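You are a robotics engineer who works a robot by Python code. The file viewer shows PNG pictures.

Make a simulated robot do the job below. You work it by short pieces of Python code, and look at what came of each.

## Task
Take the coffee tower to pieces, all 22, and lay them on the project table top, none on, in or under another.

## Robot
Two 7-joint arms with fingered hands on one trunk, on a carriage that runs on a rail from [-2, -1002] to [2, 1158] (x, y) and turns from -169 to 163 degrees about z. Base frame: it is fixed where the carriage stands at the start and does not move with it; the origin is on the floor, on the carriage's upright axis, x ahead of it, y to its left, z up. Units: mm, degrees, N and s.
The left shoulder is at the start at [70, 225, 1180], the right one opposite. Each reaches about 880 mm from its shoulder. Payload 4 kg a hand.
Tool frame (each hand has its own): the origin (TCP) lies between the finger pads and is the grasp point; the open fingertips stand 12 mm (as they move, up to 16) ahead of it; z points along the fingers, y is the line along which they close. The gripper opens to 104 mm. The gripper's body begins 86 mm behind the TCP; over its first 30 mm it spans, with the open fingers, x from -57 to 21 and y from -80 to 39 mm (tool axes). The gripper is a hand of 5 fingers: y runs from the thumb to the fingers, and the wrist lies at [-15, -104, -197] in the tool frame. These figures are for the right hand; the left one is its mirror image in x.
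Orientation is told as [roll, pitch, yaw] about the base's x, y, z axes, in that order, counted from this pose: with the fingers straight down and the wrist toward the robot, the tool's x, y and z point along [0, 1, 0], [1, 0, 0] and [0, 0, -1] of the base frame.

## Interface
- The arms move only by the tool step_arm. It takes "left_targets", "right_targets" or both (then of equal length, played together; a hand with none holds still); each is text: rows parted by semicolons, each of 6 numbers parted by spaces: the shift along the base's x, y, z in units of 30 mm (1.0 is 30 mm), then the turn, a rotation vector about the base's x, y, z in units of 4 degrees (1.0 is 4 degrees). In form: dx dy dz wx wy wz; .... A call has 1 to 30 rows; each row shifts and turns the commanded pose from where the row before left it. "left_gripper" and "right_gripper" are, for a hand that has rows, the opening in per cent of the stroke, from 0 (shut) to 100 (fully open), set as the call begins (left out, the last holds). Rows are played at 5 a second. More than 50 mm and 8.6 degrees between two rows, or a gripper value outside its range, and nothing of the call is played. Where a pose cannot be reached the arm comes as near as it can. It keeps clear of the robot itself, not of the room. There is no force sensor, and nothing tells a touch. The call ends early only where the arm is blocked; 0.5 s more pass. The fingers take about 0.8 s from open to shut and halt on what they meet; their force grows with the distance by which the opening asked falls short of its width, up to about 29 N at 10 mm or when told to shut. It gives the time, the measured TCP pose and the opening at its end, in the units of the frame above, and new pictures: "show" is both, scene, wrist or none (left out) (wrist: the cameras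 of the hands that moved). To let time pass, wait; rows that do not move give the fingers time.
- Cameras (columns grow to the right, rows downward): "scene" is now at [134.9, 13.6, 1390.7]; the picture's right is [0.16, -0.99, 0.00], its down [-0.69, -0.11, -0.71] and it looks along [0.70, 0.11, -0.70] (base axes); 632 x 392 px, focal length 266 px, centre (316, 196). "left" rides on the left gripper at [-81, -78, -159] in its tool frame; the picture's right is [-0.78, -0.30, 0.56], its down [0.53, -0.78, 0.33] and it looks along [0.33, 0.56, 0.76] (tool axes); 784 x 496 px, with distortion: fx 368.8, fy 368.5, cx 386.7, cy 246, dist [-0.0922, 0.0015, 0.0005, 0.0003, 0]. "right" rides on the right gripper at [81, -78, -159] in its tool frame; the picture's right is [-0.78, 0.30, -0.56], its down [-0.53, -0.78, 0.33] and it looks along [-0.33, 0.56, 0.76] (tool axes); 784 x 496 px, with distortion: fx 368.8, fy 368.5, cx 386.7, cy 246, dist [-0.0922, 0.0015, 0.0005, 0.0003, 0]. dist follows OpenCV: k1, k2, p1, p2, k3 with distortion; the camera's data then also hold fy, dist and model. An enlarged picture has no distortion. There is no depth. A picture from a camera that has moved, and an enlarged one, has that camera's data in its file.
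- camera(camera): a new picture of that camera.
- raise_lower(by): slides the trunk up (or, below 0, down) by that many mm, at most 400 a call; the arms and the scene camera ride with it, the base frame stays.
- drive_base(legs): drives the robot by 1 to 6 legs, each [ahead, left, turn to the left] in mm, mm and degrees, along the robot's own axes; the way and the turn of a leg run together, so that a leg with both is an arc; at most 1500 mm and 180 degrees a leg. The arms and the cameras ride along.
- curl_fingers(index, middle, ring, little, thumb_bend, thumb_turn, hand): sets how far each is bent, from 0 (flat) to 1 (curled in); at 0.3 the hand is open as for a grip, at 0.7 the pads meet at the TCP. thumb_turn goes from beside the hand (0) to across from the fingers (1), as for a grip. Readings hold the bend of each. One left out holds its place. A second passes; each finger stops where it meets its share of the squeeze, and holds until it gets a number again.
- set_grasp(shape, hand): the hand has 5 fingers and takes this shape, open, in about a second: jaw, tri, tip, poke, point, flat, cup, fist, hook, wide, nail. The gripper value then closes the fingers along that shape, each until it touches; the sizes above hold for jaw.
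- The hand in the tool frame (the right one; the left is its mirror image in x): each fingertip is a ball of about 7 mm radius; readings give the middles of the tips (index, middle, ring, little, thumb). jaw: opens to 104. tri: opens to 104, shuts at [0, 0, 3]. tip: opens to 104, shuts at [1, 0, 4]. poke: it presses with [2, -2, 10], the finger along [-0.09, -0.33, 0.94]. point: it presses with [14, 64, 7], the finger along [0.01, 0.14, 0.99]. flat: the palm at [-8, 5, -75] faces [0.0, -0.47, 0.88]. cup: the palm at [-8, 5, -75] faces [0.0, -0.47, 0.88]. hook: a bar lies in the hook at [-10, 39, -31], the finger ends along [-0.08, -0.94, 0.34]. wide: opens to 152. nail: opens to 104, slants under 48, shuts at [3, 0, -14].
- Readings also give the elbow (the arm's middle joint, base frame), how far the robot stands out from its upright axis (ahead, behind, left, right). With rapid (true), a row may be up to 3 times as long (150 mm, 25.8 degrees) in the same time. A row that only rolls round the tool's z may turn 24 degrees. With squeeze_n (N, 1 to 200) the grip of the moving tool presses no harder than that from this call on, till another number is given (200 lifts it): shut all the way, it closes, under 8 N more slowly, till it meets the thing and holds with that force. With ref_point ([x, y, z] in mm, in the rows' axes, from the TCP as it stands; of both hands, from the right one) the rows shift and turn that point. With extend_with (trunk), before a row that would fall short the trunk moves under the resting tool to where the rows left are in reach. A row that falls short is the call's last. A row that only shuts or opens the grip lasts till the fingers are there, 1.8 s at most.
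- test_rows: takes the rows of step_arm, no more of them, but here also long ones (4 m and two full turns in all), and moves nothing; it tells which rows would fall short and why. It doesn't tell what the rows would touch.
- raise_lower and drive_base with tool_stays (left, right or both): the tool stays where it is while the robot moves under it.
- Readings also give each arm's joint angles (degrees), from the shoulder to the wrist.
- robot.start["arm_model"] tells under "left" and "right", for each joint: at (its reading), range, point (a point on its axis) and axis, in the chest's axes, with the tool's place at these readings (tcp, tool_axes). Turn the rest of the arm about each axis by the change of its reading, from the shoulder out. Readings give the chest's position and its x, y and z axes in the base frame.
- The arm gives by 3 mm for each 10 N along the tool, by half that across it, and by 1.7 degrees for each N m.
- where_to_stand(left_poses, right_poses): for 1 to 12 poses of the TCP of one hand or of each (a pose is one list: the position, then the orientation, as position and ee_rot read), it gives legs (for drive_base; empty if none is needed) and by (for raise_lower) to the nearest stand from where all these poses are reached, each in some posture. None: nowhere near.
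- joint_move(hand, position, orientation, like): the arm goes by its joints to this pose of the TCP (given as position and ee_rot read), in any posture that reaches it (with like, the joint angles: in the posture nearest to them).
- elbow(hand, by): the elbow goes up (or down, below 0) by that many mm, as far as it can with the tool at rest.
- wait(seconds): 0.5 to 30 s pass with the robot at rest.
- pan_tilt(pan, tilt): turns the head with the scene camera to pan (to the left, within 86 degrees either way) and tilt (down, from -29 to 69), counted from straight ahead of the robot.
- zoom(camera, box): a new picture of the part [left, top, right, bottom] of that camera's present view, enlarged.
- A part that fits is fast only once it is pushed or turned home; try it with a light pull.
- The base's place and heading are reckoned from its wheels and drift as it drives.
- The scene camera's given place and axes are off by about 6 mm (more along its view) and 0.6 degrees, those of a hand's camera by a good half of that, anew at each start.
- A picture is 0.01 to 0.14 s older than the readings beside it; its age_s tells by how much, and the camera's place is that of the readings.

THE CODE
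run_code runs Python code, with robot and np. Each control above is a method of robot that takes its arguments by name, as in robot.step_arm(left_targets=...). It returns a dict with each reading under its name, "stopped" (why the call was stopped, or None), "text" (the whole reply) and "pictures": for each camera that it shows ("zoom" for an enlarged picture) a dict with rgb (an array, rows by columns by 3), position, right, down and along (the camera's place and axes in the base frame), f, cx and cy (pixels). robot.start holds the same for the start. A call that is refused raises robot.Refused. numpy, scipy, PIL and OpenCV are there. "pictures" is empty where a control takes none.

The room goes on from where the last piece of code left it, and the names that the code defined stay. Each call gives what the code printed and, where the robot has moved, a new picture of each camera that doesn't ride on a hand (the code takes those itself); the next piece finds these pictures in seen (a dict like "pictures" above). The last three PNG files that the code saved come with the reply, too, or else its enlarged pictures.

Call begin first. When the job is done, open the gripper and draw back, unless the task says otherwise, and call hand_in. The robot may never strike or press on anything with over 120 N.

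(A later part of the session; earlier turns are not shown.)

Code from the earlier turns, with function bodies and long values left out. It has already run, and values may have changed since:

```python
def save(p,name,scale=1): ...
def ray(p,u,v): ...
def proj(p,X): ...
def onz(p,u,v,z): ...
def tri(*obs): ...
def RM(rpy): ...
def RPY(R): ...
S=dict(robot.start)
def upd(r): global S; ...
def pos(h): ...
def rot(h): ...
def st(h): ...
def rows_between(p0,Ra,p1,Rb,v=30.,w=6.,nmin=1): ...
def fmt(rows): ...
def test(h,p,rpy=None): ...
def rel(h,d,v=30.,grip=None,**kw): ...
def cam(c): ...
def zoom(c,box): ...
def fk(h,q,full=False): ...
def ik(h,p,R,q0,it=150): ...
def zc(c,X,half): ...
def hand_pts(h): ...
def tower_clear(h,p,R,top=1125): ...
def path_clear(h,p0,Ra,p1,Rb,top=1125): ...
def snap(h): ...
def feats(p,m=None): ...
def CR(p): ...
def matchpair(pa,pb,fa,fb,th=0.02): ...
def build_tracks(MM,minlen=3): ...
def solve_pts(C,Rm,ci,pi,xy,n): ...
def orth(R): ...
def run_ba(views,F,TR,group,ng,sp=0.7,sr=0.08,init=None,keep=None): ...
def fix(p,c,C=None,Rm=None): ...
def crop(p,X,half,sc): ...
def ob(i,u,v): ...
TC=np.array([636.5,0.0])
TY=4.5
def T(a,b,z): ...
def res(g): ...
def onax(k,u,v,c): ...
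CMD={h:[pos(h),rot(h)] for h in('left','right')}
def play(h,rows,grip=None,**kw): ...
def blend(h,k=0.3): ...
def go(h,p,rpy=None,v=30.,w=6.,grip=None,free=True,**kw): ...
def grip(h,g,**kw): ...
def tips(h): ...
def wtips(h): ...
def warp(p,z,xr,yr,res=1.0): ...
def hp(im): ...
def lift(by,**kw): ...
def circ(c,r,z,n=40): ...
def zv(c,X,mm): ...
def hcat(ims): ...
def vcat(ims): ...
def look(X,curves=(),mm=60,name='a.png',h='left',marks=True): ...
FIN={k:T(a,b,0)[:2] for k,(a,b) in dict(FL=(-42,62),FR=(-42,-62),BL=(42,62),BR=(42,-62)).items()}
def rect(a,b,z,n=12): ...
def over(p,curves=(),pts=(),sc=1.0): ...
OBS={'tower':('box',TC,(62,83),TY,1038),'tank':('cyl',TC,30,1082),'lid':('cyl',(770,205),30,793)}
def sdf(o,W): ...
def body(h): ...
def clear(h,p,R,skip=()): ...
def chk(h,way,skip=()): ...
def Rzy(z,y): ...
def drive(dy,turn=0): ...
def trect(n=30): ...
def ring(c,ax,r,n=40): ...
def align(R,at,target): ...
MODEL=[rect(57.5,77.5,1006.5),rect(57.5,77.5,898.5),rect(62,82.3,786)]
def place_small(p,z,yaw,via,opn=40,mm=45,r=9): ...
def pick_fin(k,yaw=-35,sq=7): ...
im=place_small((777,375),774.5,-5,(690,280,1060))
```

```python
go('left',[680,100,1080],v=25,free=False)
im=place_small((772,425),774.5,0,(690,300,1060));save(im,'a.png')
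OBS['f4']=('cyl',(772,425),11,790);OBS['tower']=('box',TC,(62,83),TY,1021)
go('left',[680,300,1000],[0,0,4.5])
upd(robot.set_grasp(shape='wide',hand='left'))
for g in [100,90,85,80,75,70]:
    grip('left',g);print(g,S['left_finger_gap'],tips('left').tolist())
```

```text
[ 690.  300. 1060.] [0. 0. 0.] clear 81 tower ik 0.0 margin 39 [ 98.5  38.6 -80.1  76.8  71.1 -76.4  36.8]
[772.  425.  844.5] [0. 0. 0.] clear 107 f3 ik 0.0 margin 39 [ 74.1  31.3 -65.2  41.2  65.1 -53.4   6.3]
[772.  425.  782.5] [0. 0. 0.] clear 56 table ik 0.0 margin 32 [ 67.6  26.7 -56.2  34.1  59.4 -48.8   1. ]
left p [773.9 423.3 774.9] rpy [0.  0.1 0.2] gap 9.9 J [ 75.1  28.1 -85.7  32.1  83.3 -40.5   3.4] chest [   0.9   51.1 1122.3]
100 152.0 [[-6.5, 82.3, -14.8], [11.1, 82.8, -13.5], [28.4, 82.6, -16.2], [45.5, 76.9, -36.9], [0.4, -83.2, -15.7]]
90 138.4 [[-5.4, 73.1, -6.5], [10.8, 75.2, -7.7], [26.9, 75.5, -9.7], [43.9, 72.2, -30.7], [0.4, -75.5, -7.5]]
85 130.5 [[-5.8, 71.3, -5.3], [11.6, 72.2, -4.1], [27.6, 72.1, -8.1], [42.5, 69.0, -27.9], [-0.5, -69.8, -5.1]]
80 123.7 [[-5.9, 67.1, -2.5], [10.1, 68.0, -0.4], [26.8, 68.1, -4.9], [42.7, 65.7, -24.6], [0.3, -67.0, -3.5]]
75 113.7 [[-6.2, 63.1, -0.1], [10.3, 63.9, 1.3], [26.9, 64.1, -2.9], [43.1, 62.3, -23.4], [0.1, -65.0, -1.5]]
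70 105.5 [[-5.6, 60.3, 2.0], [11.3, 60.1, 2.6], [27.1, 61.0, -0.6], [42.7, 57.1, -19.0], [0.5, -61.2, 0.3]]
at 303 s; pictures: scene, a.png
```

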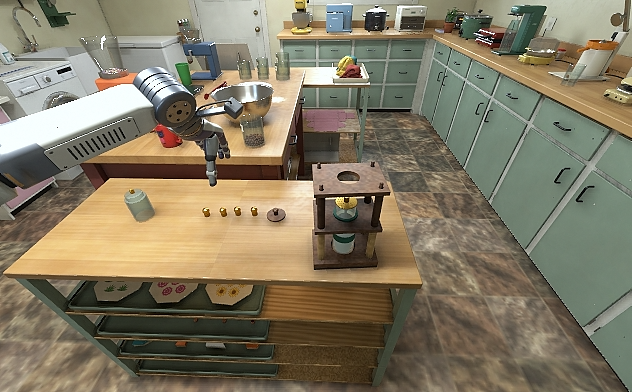

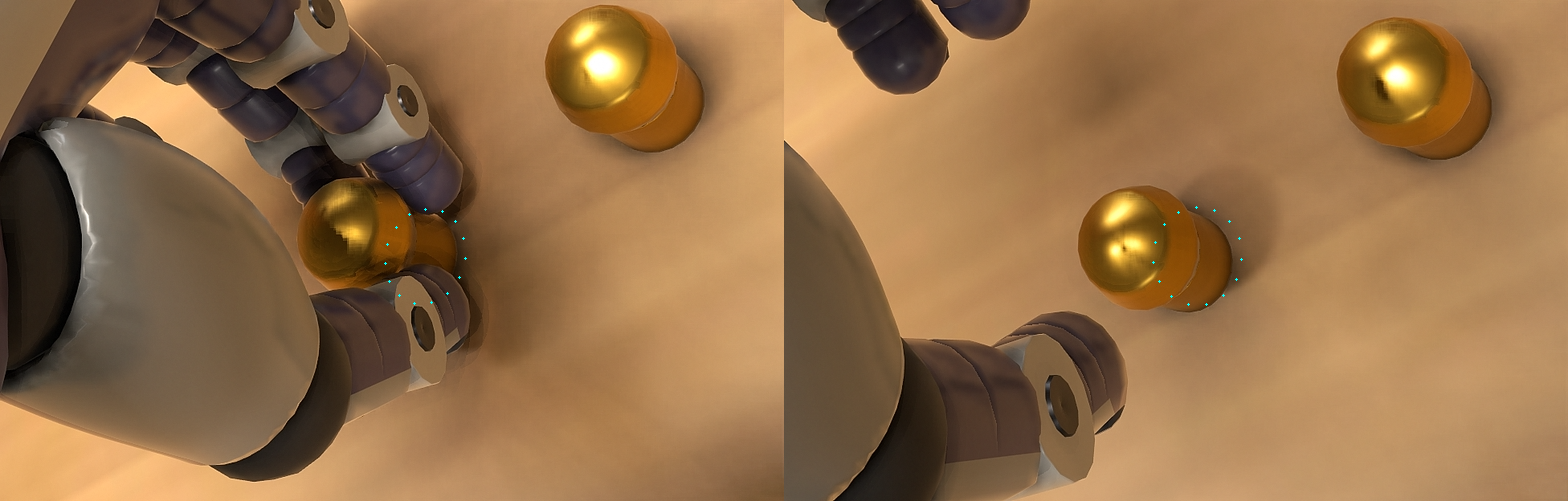

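```python
g0=T(0,-2,0)[:2]
way=[((660,220,1090),(0,0,4.5)),((*g0,1090),None),((*g0,1001),None)]
chk('left',way)
go('left',*way[0],grip=92);go('left',*way[1]);go('left',[*g0,1030],v=15);go('left',[*g0,1001],v=6);st('left')
print(wtips('left'))
look([*TC,1005],MODEL[:1],mm=80)
```

```text
[ 660.  220. 1090.] [0.  0.  4.5] clear 161 tower ik 0.0 margin 33 [106.4  32.5 -86.5  82.9  72.6 -81.6  53.5]
[ 636.7   -2.  1090. ] [0.  0.  4.5] clear 102 tower ik 0.0 margin 26 [110.6   2.7 -91.2  68.9  74.7 -83.9  69.5]
[ 636.7   -2.  1001. ] [0.  0.  4.5] clear 13 tower ik 0.0 margin 27 [100.9   4.4 -92.   75.1  65.1 -81.4  75.5]
left p [ 634.    -1.5 1000.9] rpy [-0.1  0.2  4.2] gap 139.8 J [101.6   4.6 -92.6  75.1  66.2 -80.8  75.3] chest [  -0.8   51.7 1118.9]
[[ 710.1   -1.4 1009.3]
 [ 710.3   14.8 1009.2]
 [ 710.2   31.5 1013.3]
 [ 704.    47.6 1034. ]
 [ 555.5   -7.7 1010.6]]
at 310 s; pictures: scene, a.png
```

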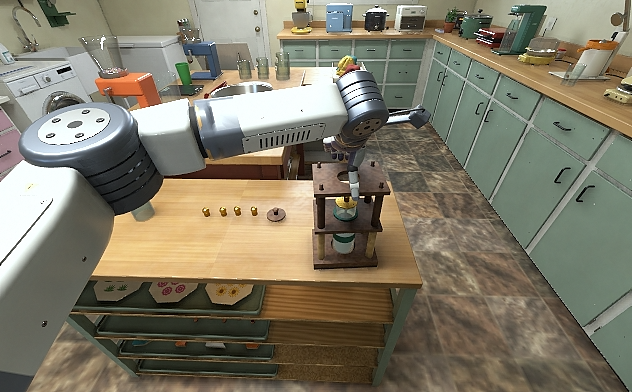

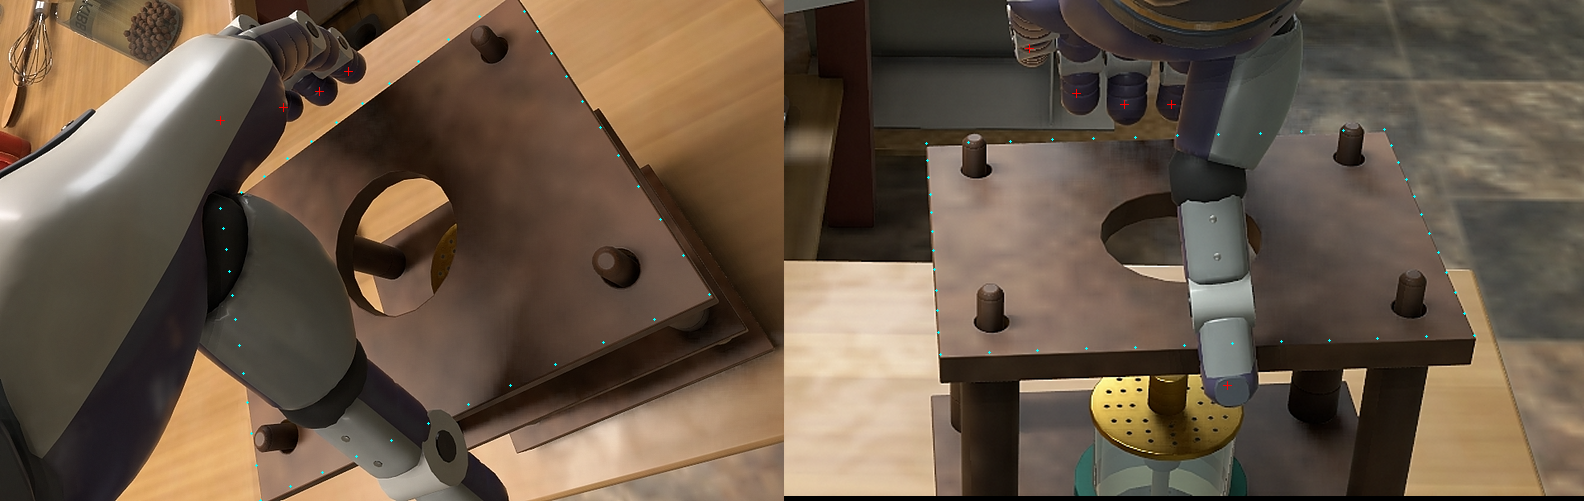

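```python
g0=CMD['left'][0][:2].copy()
grip('left',80);grip('left',55,squeeze_n=15);grip('left',None);print(S['left_finger_gap'],tips('left'),wtips('left'));st('left')
i1=look([*TC,1005],MODEL[:1],mm=80,name=None)
go('left',[*g0,1007],v=2,free=False);print(S['left_finger_gap'],tips('left'))
i2=look([*TC,1005],[rect(57.5,77.5,1012.5)],mm=80,name=None)
save(vcat([i1,i2]),'a.png')
```

```text
109.5 [[ -5.9  63.    0.5]
 [ 11.2  63.9   1.5]
 [ 28.   63.   -2.4]
 [ 42.3  52.  -16.3]
 [ -0.8 -63.4  -0.2]] [[ 699.    -2.9 1001.7]
 [ 698.6   14.2 1000.6]
 [ 696.6   30.9 1004.5]
 [ 684.6   44.5 1018.4]
 [ 572.5   -6.8 1003.2]]
left p [ 635.7   -1.5 1002.6] rpy [-0.2  0.4  4.1] gap 109.5 J [101.7   4.5 -92.4  74.9  66.5 -80.9  75. ] chest [  -1.3   51.7 1118.9]
109.6 [[ -6.6  64.9  -0.3]
 [ 11.2  63.9   1.5]
 [ 27.4  63.3  -2. ]
 [ 42.4  53.  -16.9]
 [  0.6 -62.1   0.5]]
at 314 s; pictures: scene, a.png
```

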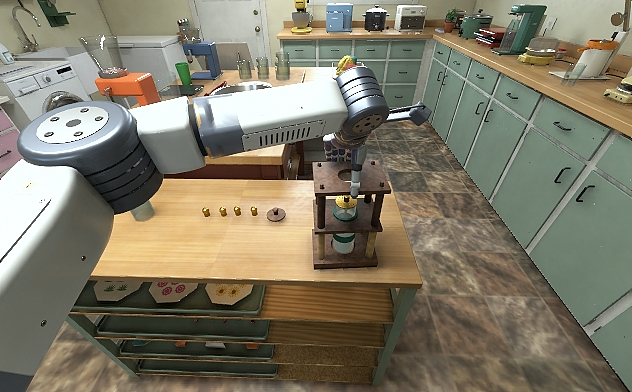

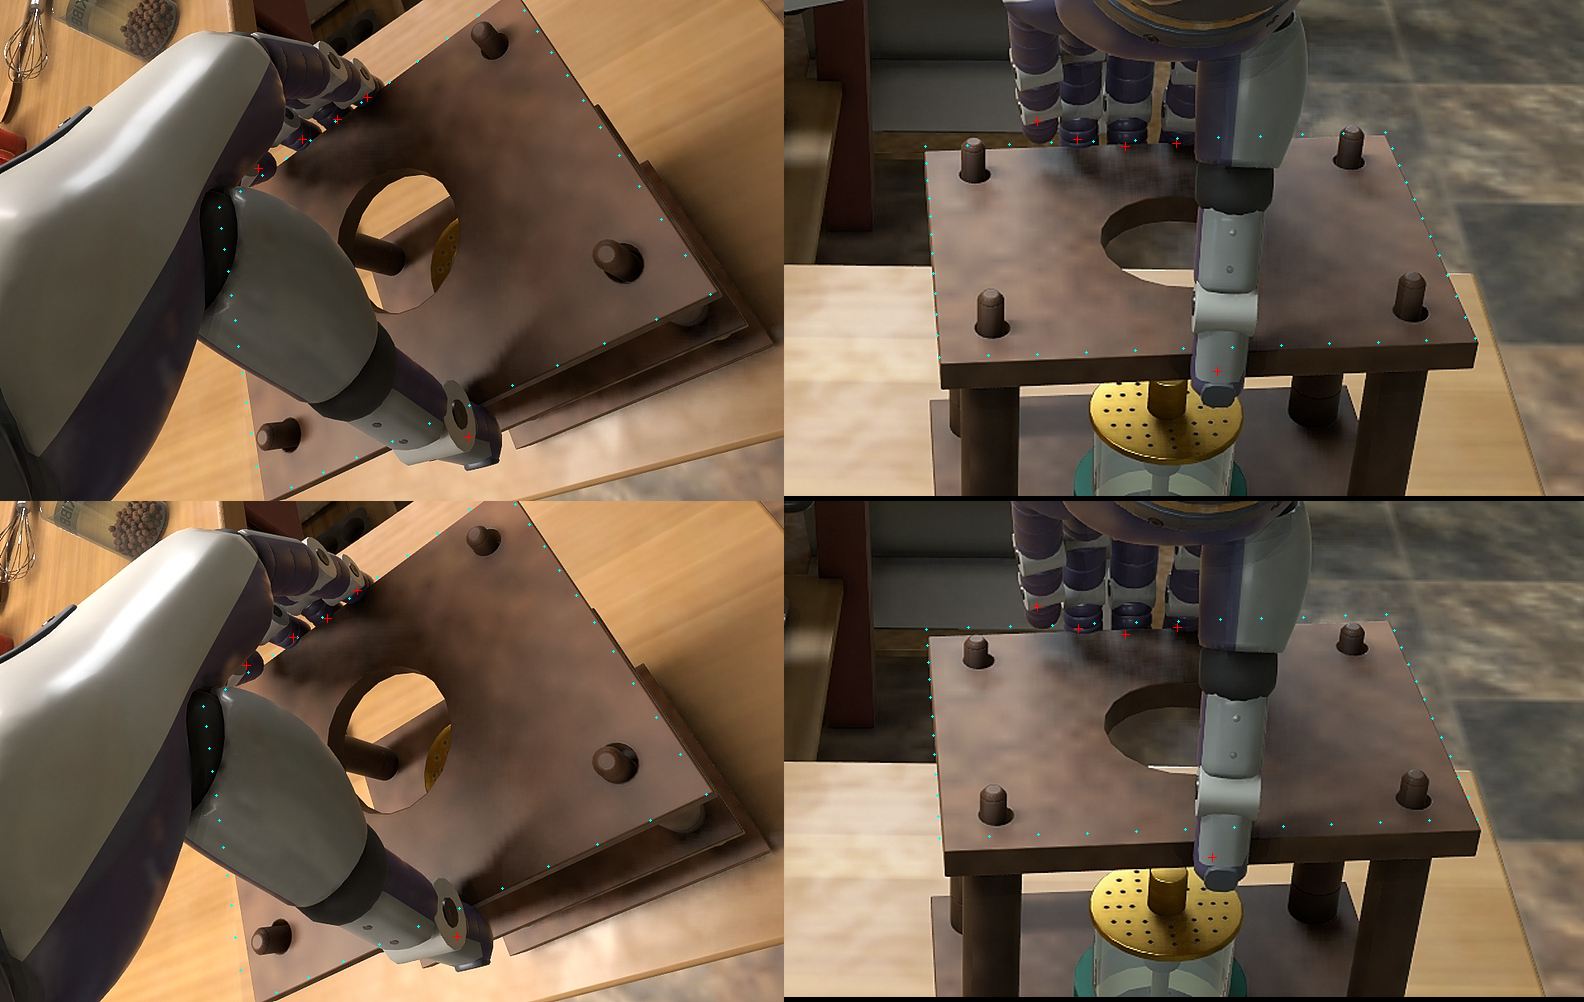

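```python
go('left',[*g0,1018],v=2,free=False)
i1=look([*TC,990],mm=110,name=None)
go('left',[*g0,1034],v=2,free=False);print(S['left_finger_gap'],tips('left'))
i2=look([*TC,990],mm=110,name=None)
save(vcat([i1,i2]),'a.png')
```

```text
110.0 [[ -7.1  63.6   0.4]
 [ 11.   62.7   2.3]
 [ 27.4  63.3  -2. ]
 [ 42.7  53.4 -17.2]
 [ -0.6 -63.8   0. ]]
at 317 s; pictures: scene, a.png
```

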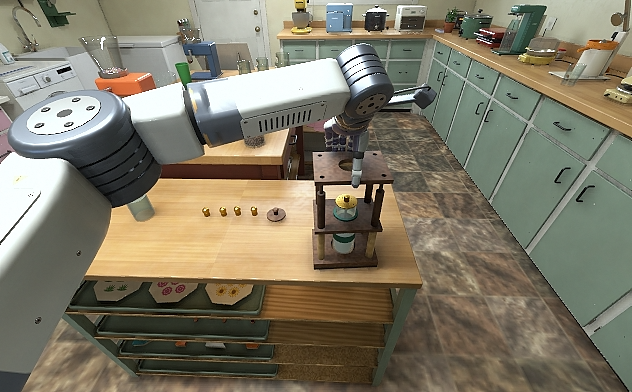

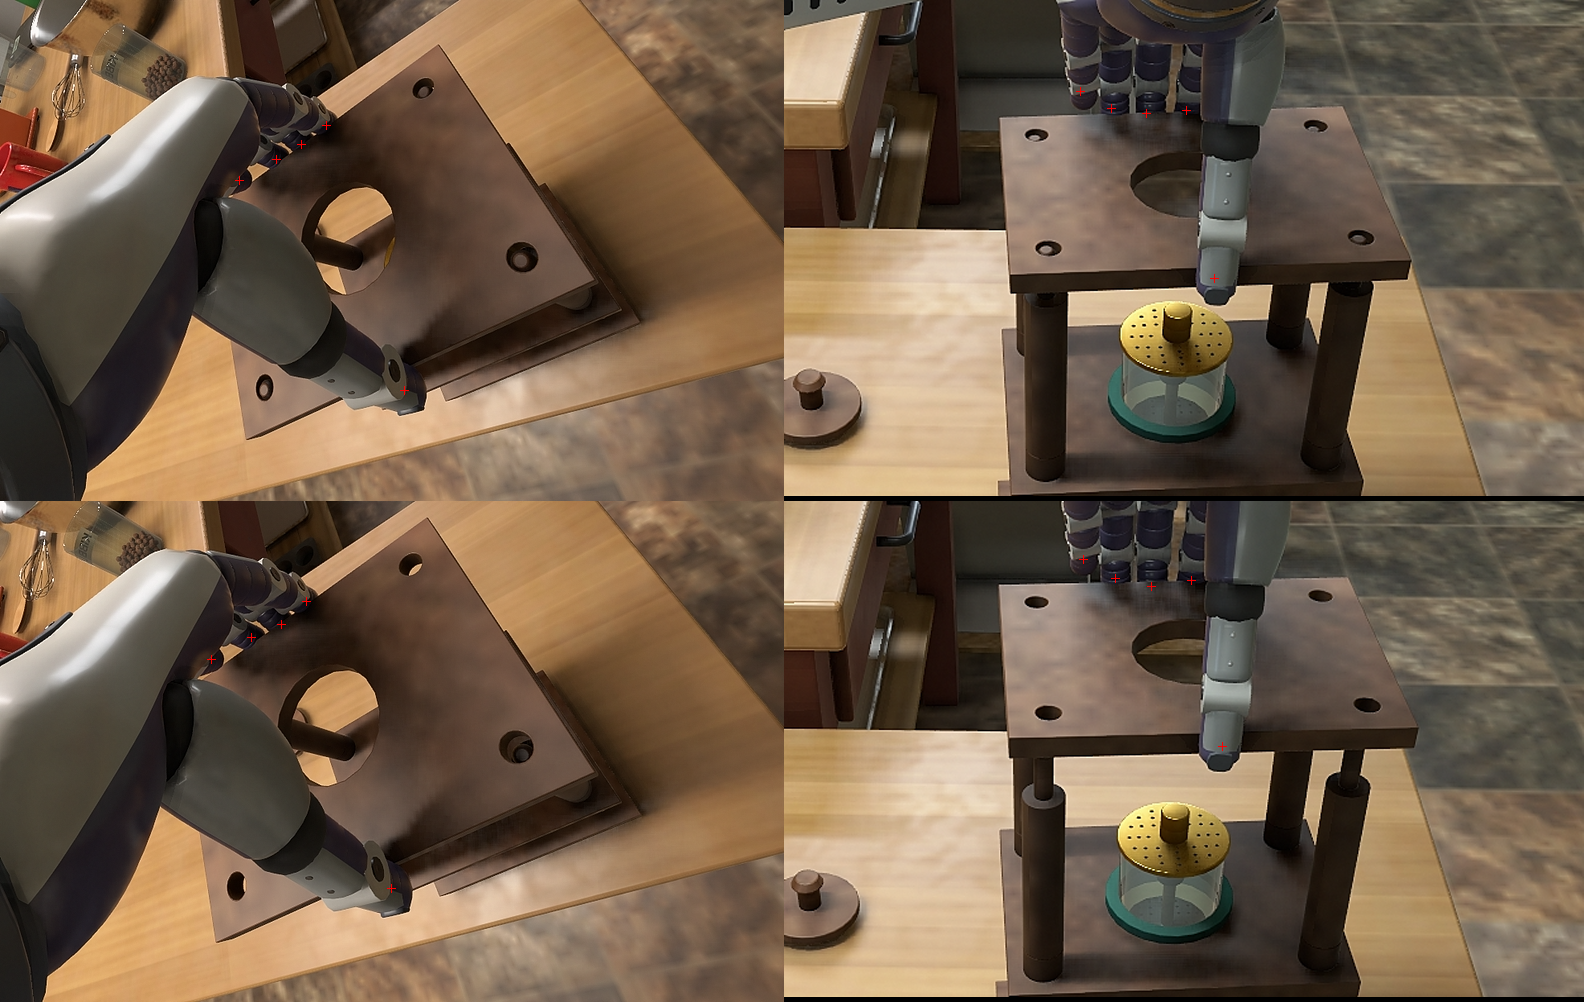

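```python
go('left',[*g0,1055],v=8,free=False)
way=[((630,260,1050),(0,0,0)),((622,300,900),None)]
chk('left',way)
for P,e in way: go('left',P,e,v=20,free=False)
print(S['left_finger_gap'])
drive(450)
way=[((622,780,880),(0,0,0)),((622,780,780),None)]
chk('left',way)
go('left',*way[0],v=20);go('left',*way[1],v=14);st('left');print(S['left_finger_gap'],tips('left'))
upd(robot.pan_tilt(pan=20,tilt=48))
def rectw(c,a,b,z,yaw=0,n=12):
    t=np.linspace(-1,1,n);P=np.array([(a*s,b*k) for s in t for k in(-1,1)]+[(a*k,b*s) for s in t for k in(-1,1)]);r=np.radians(yaw)
    P=P@np.array([[np.cos(r),np.sin(r)],[-np.sin(r),np.cos(r)]])+c;return np.c_[P,np.full(len(P),z)]
look([622,780,780],[rectw((622,782),57.5,77.5,785),trect()],mm=100)
```

```text
[ 630.  260. 1050.] [0. 0. 0.] clear 66 tower ik 0.0 margin 37 [102.2  42.7 -85.2  93.5  71.7 -78.3  50.2]
[622. 300. 900.] [0. 0. 0.] clear 118 tower ik 0.0 margin 45 [ 79.   49.9 -78.6  99.4  55.6 -69.2  50.9]
108.3
[0.8, 491.9, 2.2]
[622. 780. 880.] [0. 0. 0.] clear 154 table ik 0.0 margin 46 [ 72.6  53.8 -73.5  98.   54.9 -66.   45.1]
[622. 780. 780.] [0. 0. 0.] clear 54 table ik 0.0 margin 51 [ 57.3  50.3 -68.1  93.2  44.3 -58.7  45.2]
left p [624.9 780.1 778.1] rpy [ 0.1 -0.2  0. ] gap 108.1 J [ 77.8  51.5 -97.4  92.7  49.3 -48.4  57.1] chest [   0.7  491.5 1121.9]
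108.1 [[ -7.   63.    1.2]
 [ 10.6  62.    1.5]
 [ 27.   60.7   0.1]
 [ 42.7  53.4 -17.2]
 [  0.1 -64.3   0.5]]
at 331 s; pictures: scene, a.png
```

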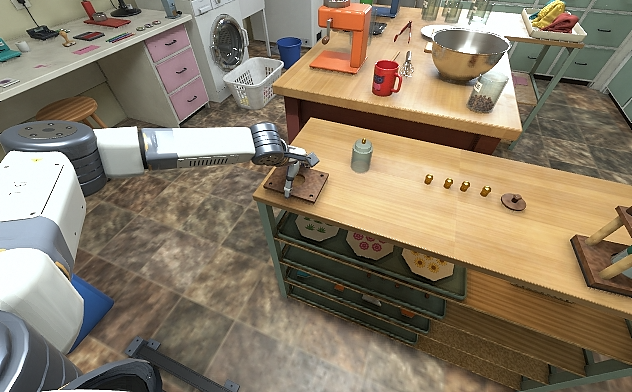

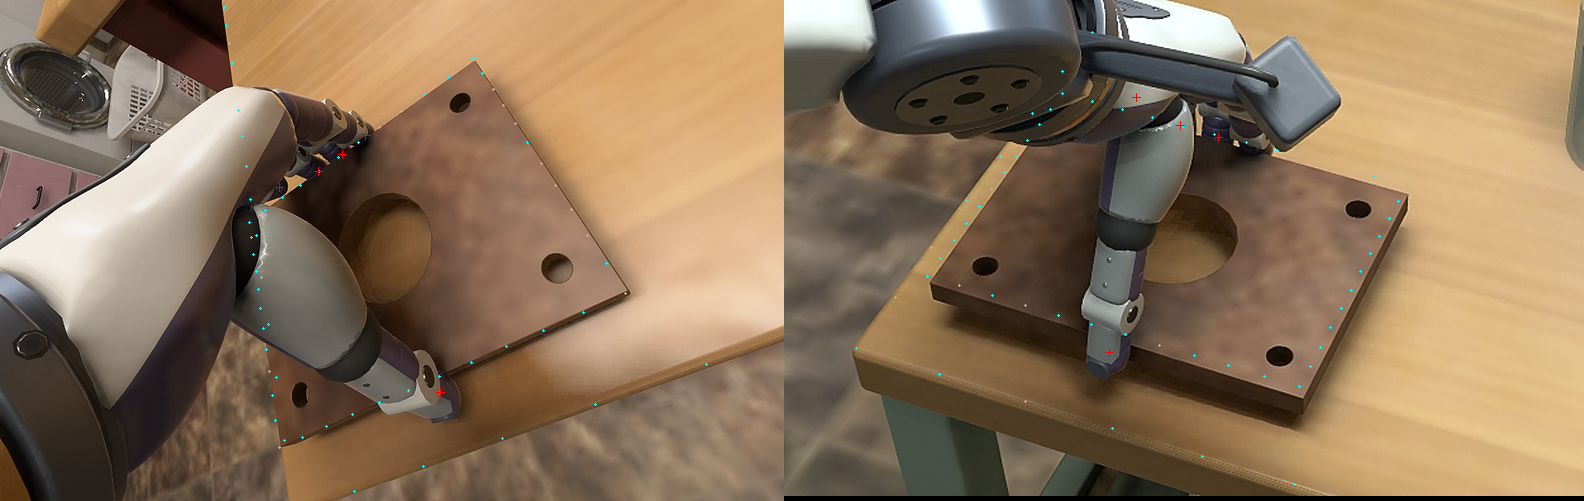

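```python
go('left',[624,778,767.5],v=2.5,free=False);st('left');print(wtips('left'))
grip('left',76);grip('left',90)
go('left',[624,778,850],v=15)
look([622,780,770],[rectw((624,780),57.5,77.5,769.5),trect()],mm=100)
OBS['p1']=('box',(624,780),(58,78),0,770)
```

```text
left p [624.8 777.  770.7] rpy [ 0.1 -0.3  0. ] gap 108.2 J [ 76.4  50.8 -97.4  92.   47.7 -47.7  58.2] chest [   0.4  491.5 1121.9]
[[687.8 770.  769.8]
 [686.8 787.6 769.5]
 [685.9 805.3 772.2]
 [678.1 819.7 788.3]
 [560.5 777.1 769.9]]
at 336 s; pictures: scene, a.png
```

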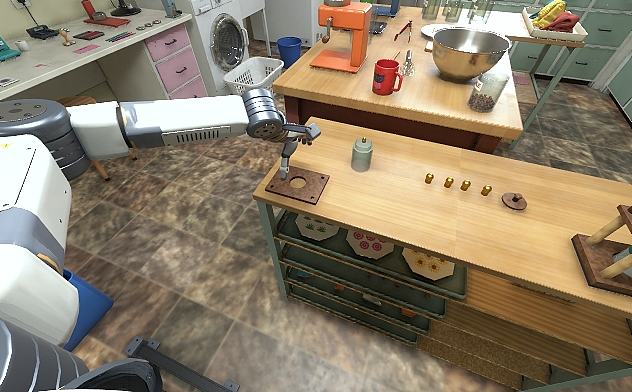

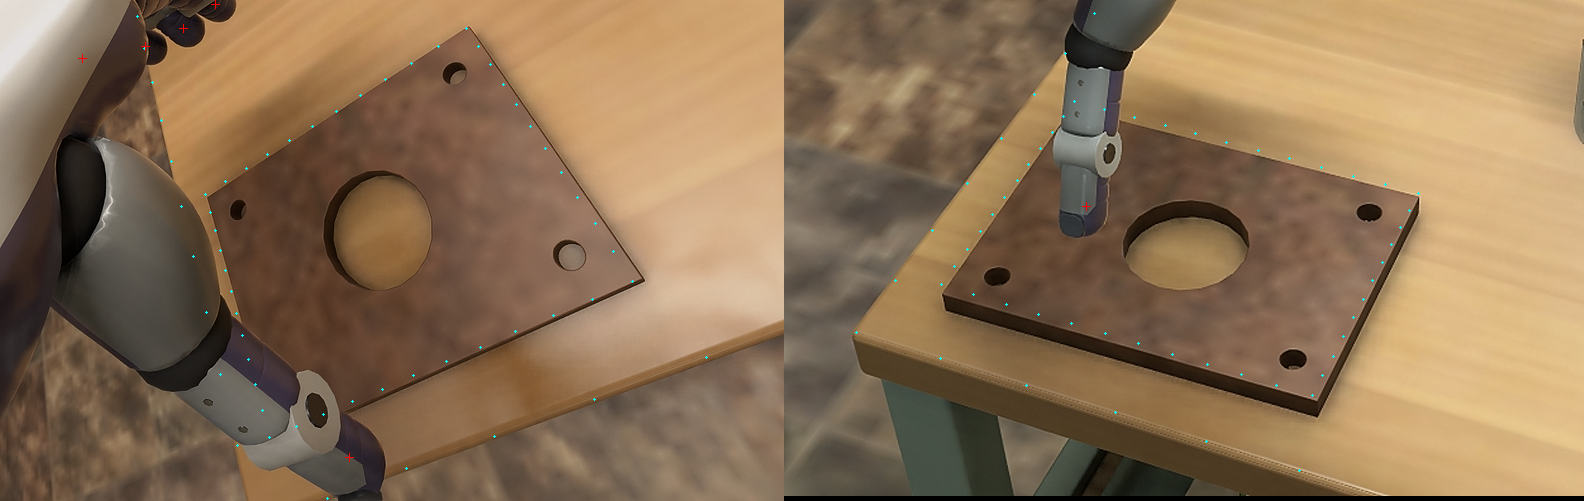

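```python
go('left',[600,740,980],[0,0,-30])
upd(robot.set_grasp(shape='tri',hand='left'));grip('left',45)
drive(-430)
def side(psi,tilt=0):
    a=np.radians(psi);t=np.radians(tilt);d=np.array([np.cos(a)*np.cos(t),np.sin(a)*np.cos(t),-np.sin(t)]);return Rzy(d,np.cross([0,0,1],d))
OBS['tower']=('box',TC,(62,83),TY,912)
for k,c in FIN.items(): OBS['u'+k]=('cyl',c,9,1020)
OBS['cup']=('cyl',TC,30,953)
Rs=side(-65);c=np.r_[FIN['FL'],962]
chk('left',[(c-110*Rs[:,2],Rs),(c-2*Rs[:,2],None),(c+[0,0,40],None),((600,250,980),None),((635,400,860),(0,0,-75)),((635,485,772),(0,0,-70)),((635,435,772),(0,0,-80)),((635,385,772),(0,0,-90))])
upd(robot.pan_tilt(pan=0,tilt=40))
```

```text
[-1.7, 59.6, 1.0]
[543.3 158.2 962. ] [-90.   0.  25.] clear 119 tower ik 0.0 margin 21 [  5.1  27.9 -18.4 123.4  22.1 -26.   98.4]
[588.9  60.3 962. ] [-90.   0.  25.] clear 18 tower ik 0.0 margin 31 [ 13.    7.9 -23.9 112.8  13.2 -30.9  91.1]
[ 589.8   58.5 1002. ] [-90.   0.  25.] clear 18 tower ik 0.0 margin 28 [ 17.5   8.3 -24.6 116.   11.4 -37.6  95.6]
[600. 250. 980.] [-90.   0.  25.] clear 24 uFL ik 0.0 margin 32 [ 11.8  37.  -11.5 112.   55.6 -22.3  77.1]
[635. 400. 860.] [  0.   0. -75.] clear 134 table ik 0.0 margin 30 [ 64.3  42.3 -48.3  55.9  95.9 -85.3 -70.3]
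[635. 485. 772.] [  0.   0. -70.] clear 46 table ik 0.0 margin 31 [ 61.9  39.2 -45.8  32.9  94.6 -82.4 -88.4]
[635. 435. 772.] [  0.   0. -80.] clear 46 table ik 0.0 margin 30 [ 62.2  36.4 -48.6  36.4  95.2 -85.1 -90.9]
[635. 385. 772.] [  0.   0. -90.] clear 46 table ik 0.0 margin 28 [ 64.1  32.9 -54.   37.5  97.5 -87.2 -94.4]
at 345 s; pictures: scene
```

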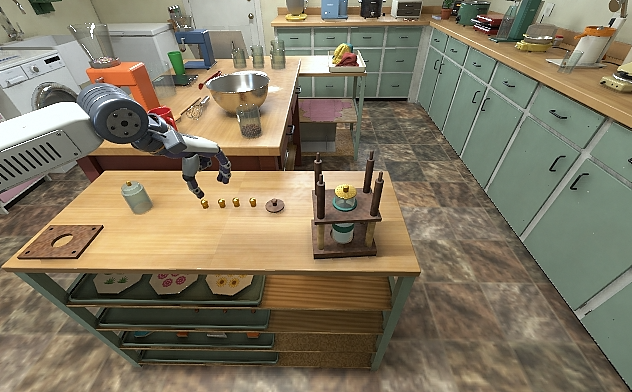

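```python
def postc(c,z0,z1): return [circ(c,9,z0,14),circ(c,9,z1,14)]
go('left',[560,260,970],Rs,v=25,w=6);st('left')
go('left',c-70*Rs[:,2],v=20);go('left',c-2*Rs[:,2],v=8);st('left')
look(c,postc(c,898.5,996.5)+[circ(c,9,962,14)],mm=75)
```

```text
left p [558.1 261.4 970.2] rpy [-90.2  -0.2  25.1] gap 46.3 J [  77.5   71.8 -108.4  118.1  115.4   32.7   50.4] chest [   0.9   62.  1125.5]
left p [589.6  62.1 961.9] rpy [-90.2  -0.1  25.1] gap 46.3 J [  76.5   38.4 -107.2  112.7  144.3   53.1   23.9] chest [   1.6   61.5 1127.4]
at 353 s; pictures: scene, a.png
```

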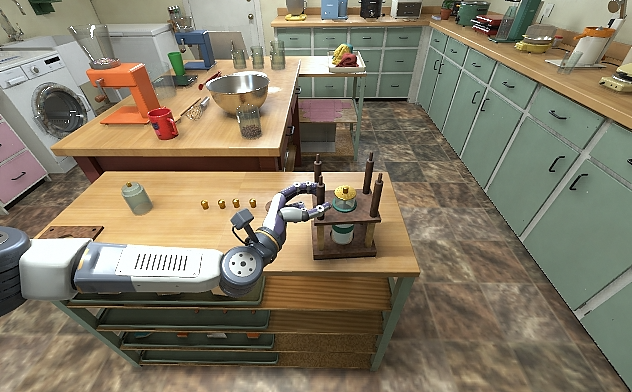

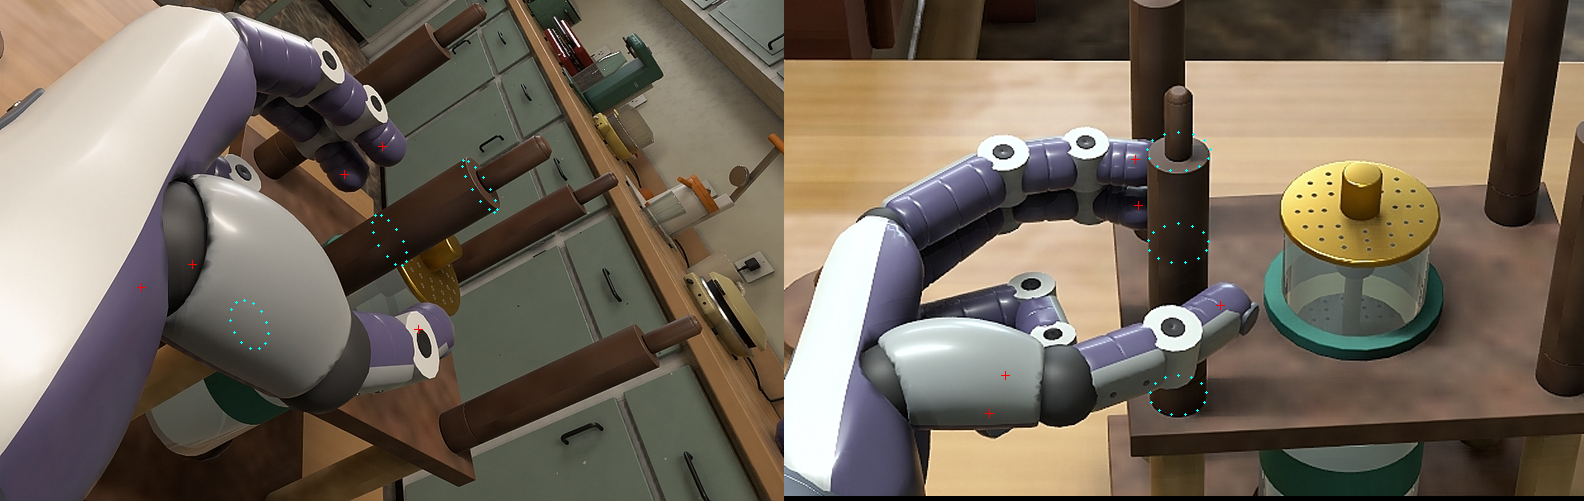

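```python
grip('left',0,squeeze_n=8);grip('left',None);print(S['left_finger_gap'],tips('left')[[0,1,4]].tolist())
i1=look(c,postc(c,898.5,996.5),mm=75,name=None)
rel('left',[0,0,18],v=2);rel('left',[0,0,17],v=5);print(S['left_finger_gap'],tips('left')[[0,1,4]].tolist())
i2=look(c+[0,0,10],postc(c,898.5+35,996.5+35),mm=90,name=None)
save(vcat([i1,i2]),'a.png')
```

```text
14.8 [[-9.3, 12.8, 3.1], [9.0, 13.7, 3.5], [0.0, -16.2, 2.9]]
14.8 [[-9.3, 12.8, 3.1], [9.0, 13.7, 3.5], [0.0, -16.2, 2.9]]
at 359 s; pictures: scene, a.png
```

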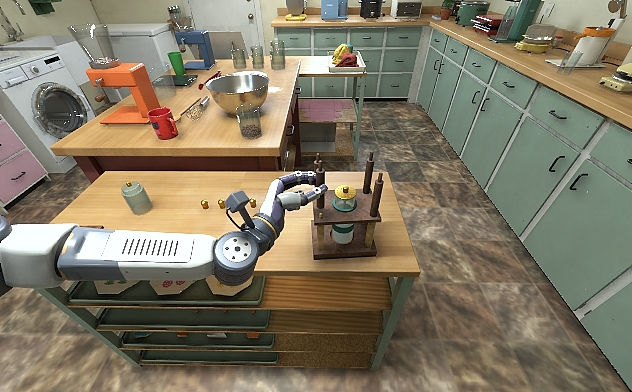

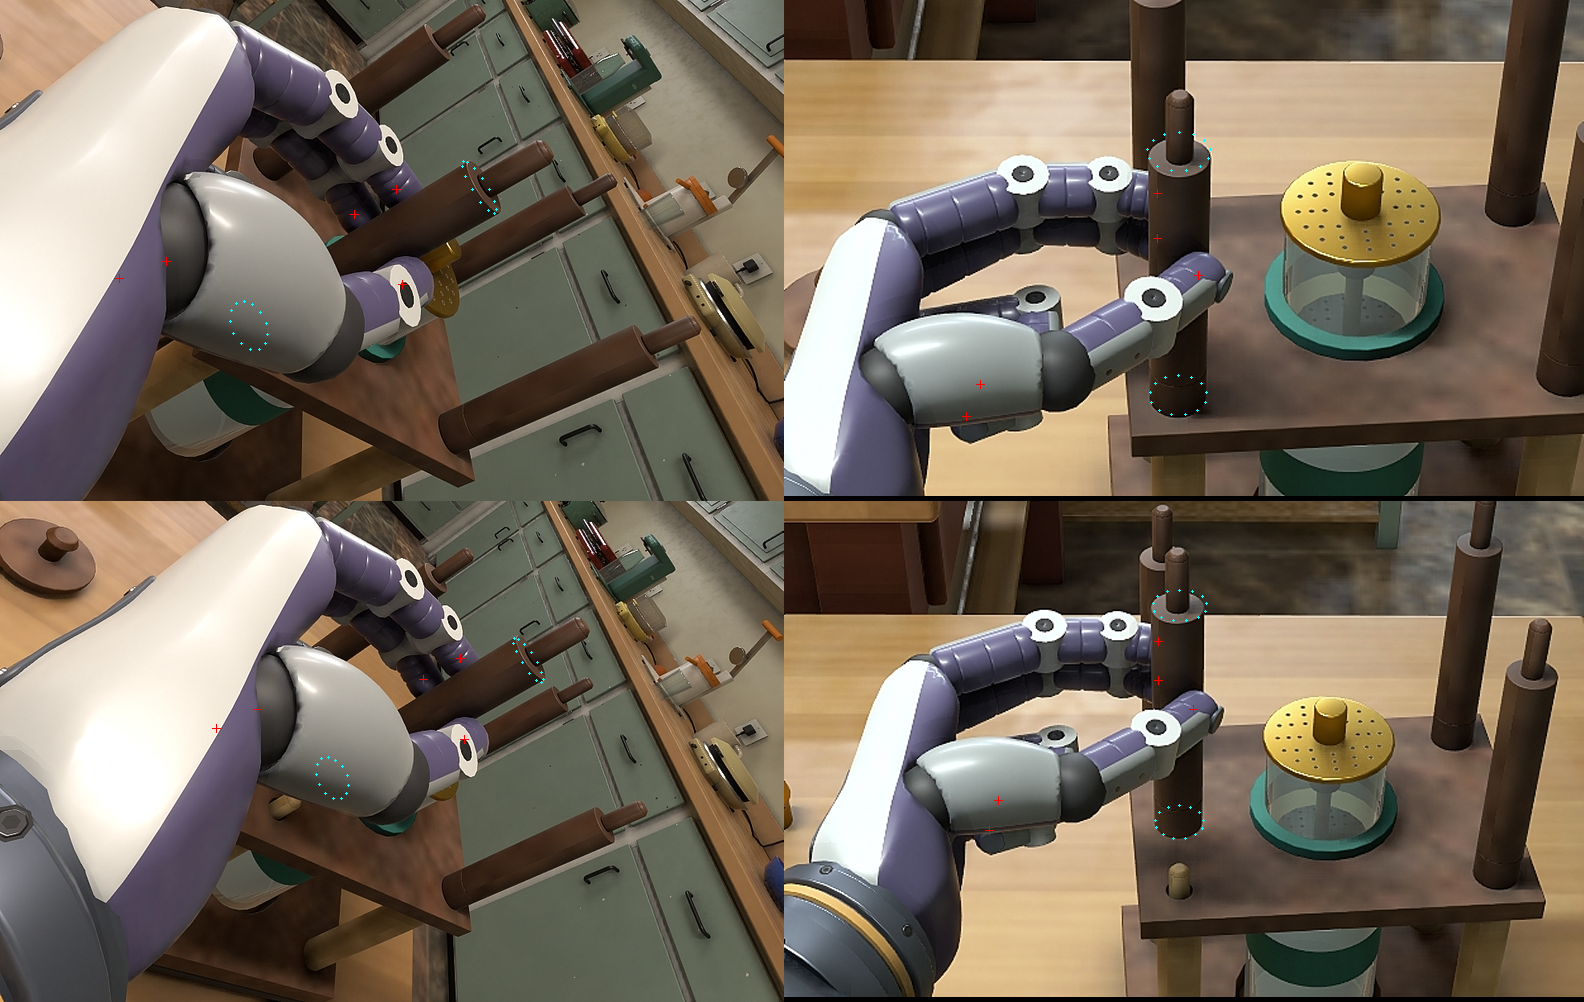

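```python
del OBS['uFL']
way=[((570,200,995),None),((620,380,900),(0,0,-70)),((635,470,830),(0,0,-75)),((635,470,782),None)]
chk('left',way)
for P,e in way: go('left',P,e,v=20,w=5,free=False)
st('left');print(S['left_finger_gap'],tips('left')[[0,1,4]].tolist())
upd(robot.pan_tilt(pan=25,tilt=45))
def postl(h='left',x0=-34.5,x1=63.5,z=2):
    P,R=CMD[h];return [ring(P+R@[x,0,z],R[:,0],9,14) for x in(x0,x1)]
look([635,470,780],postl(),mm=60)
```

```text
[570. 200. 995.] [-90.1  -0.1  25.1] clear 43 tower ik 0.0 margin 23 [ 68.2  64.5 -92.7 121.  137.3  33.3  26.5]
[620. 380. 900.] [  0.   0. -70.] clear 161 tower ik 0.0 margin 48 [ 87.2  52.5 -90.5  68.6 -58.3  67.1 117.7]
[635. 470. 830.] [  0.   0. -75.] clear 104 table ik 0.0 margin 36 [ 76.6  45.3 -80.5  40.  -58.6  79.1  92.3]
[635. 470. 782.] [  0.   0. -75.] clear 56 table ik 0.0 margin 32 [ 71.6  41.8 -77.8  33.8 -59.6  77.6  87.3]
left p [635.4 470.1 781.5] rpy [  0.    0.1 -74.7] gap 12.4 J [  83.7   41.  -116.5   34.7  -27.3   70.6   80.6] chest [   0.9   61.2 1124.4]
12.4 [[-8.1, 11.4, 3.8], [9.0, 11.4, 3.4], [-1.7, -15.9, 2.8]]
at 371 s; pictures: scene, a.png
```

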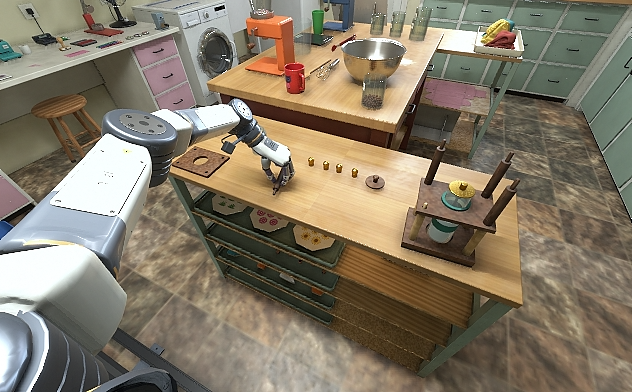

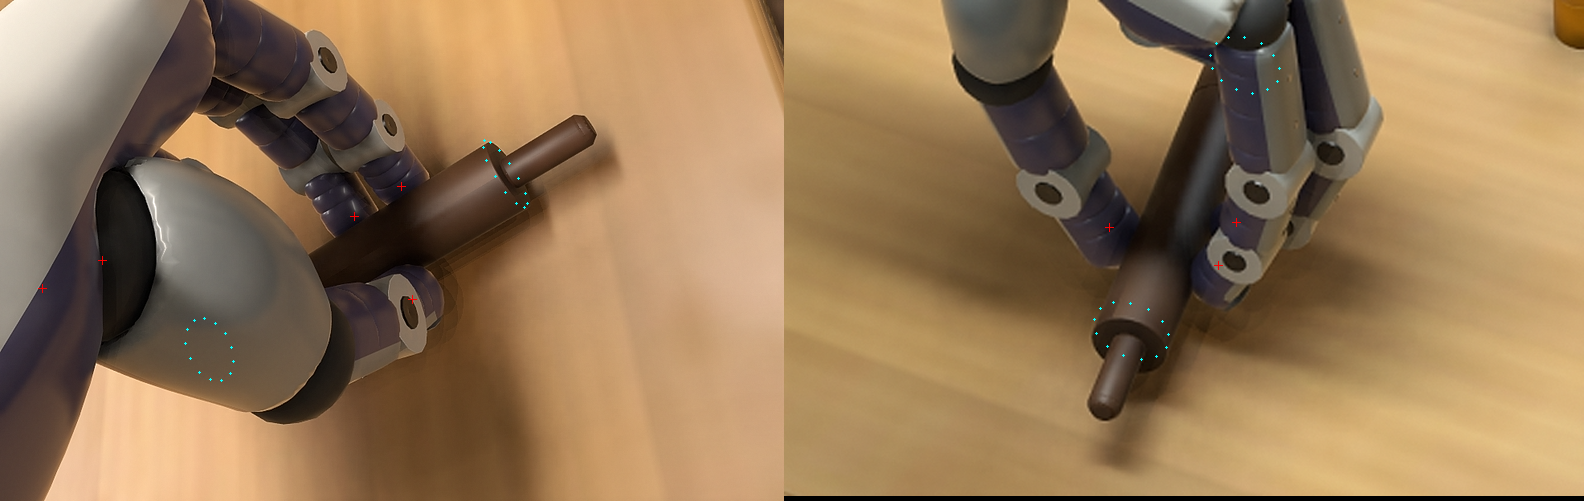

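```python
go('left',[635,470,770.5],v=2.5,free=False);st('left')
cur=postl()
grip('left',22);upd(robot.wait(seconds=0.5))
i1=over(zv('left',[635,470,768],45),cur)
grip('left',36);upd(robot.wait(seconds=1))
i2=over(zv('left',[635,470,768],45),cur)
upd(robot.wait(seconds=2))
i3=over(zv('left',[635,470,768],45),cur)
save(vcat([hcat([i1,i2]),i3]),'a.png')
```

```text
left p [635.2 470.6 771.9] rpy [  0.    0.1 -74.7] gap 13.0 J [  82.3   40.5 -116.    33.4  -26.9   70.4   79.6] chest [   0.7   61.  1124.5]
at 378 s; pictures: scene, a.png
```

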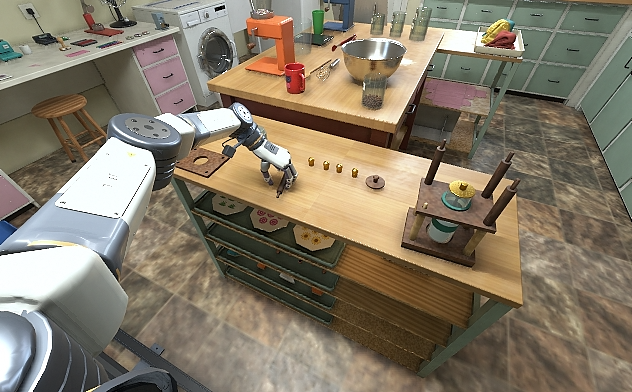

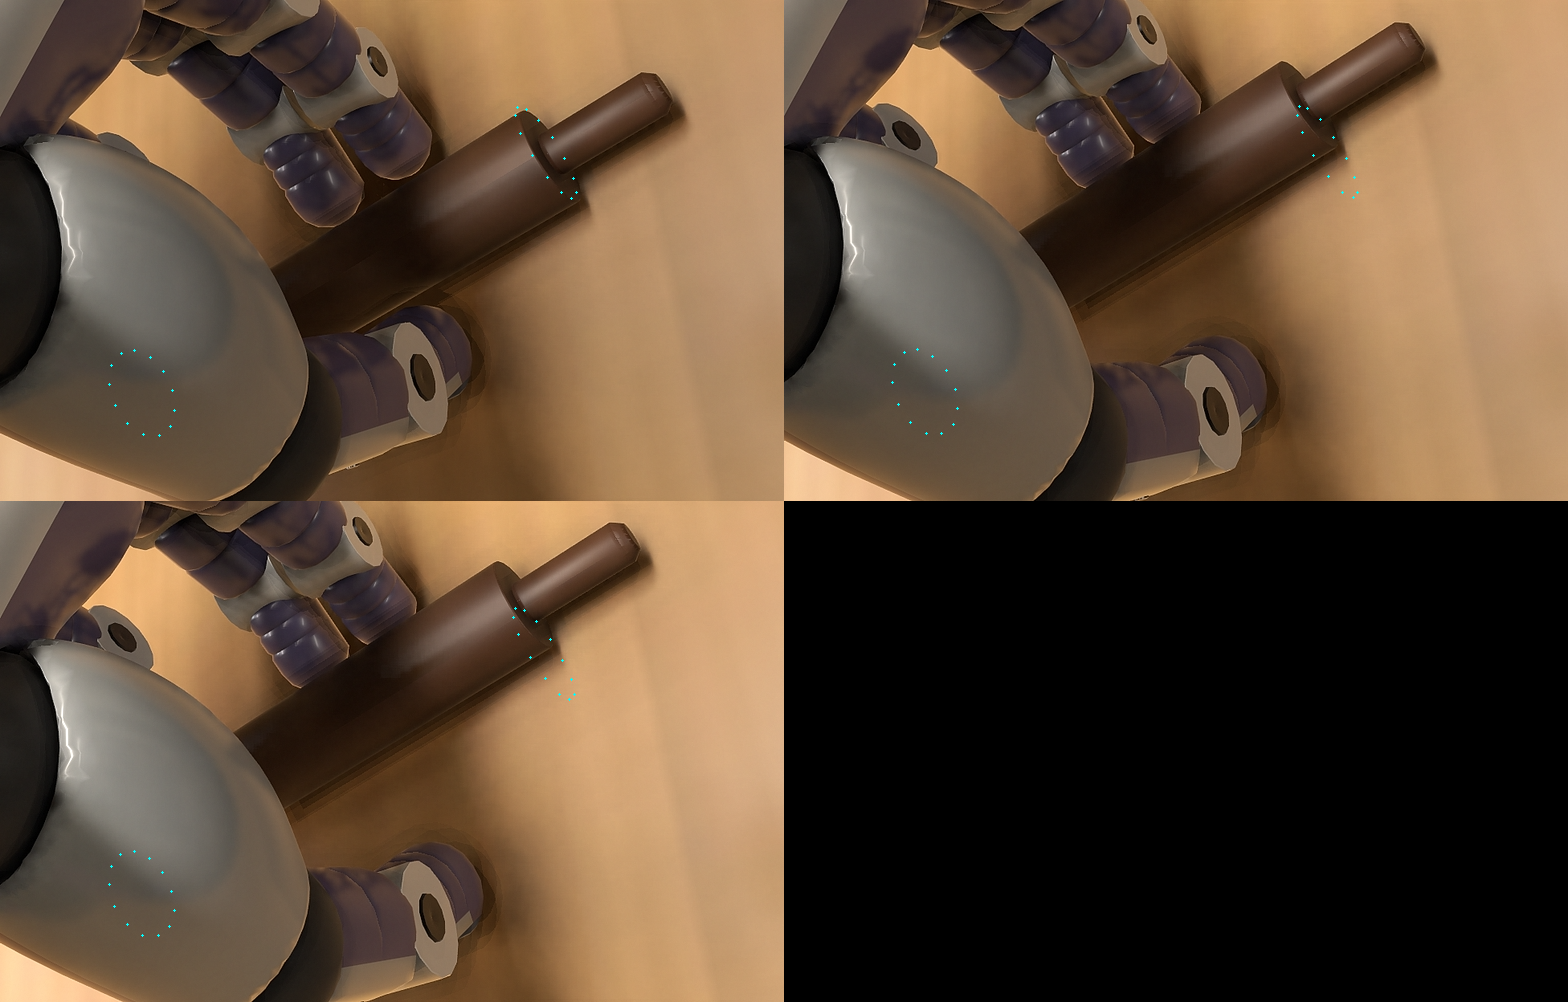

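```python
ims=[]
grip('left',60)
for t in(0.5,1,2,4):
    upd(robot.wait(seconds=t));ims.append(over(zv('left',[635,470,768],45),cur))
save(vcat([hcat(ims[:2]),hcat(ims[2:])]),'a.png')
```

```text
at 387 s; pictures: scene, a.png
```

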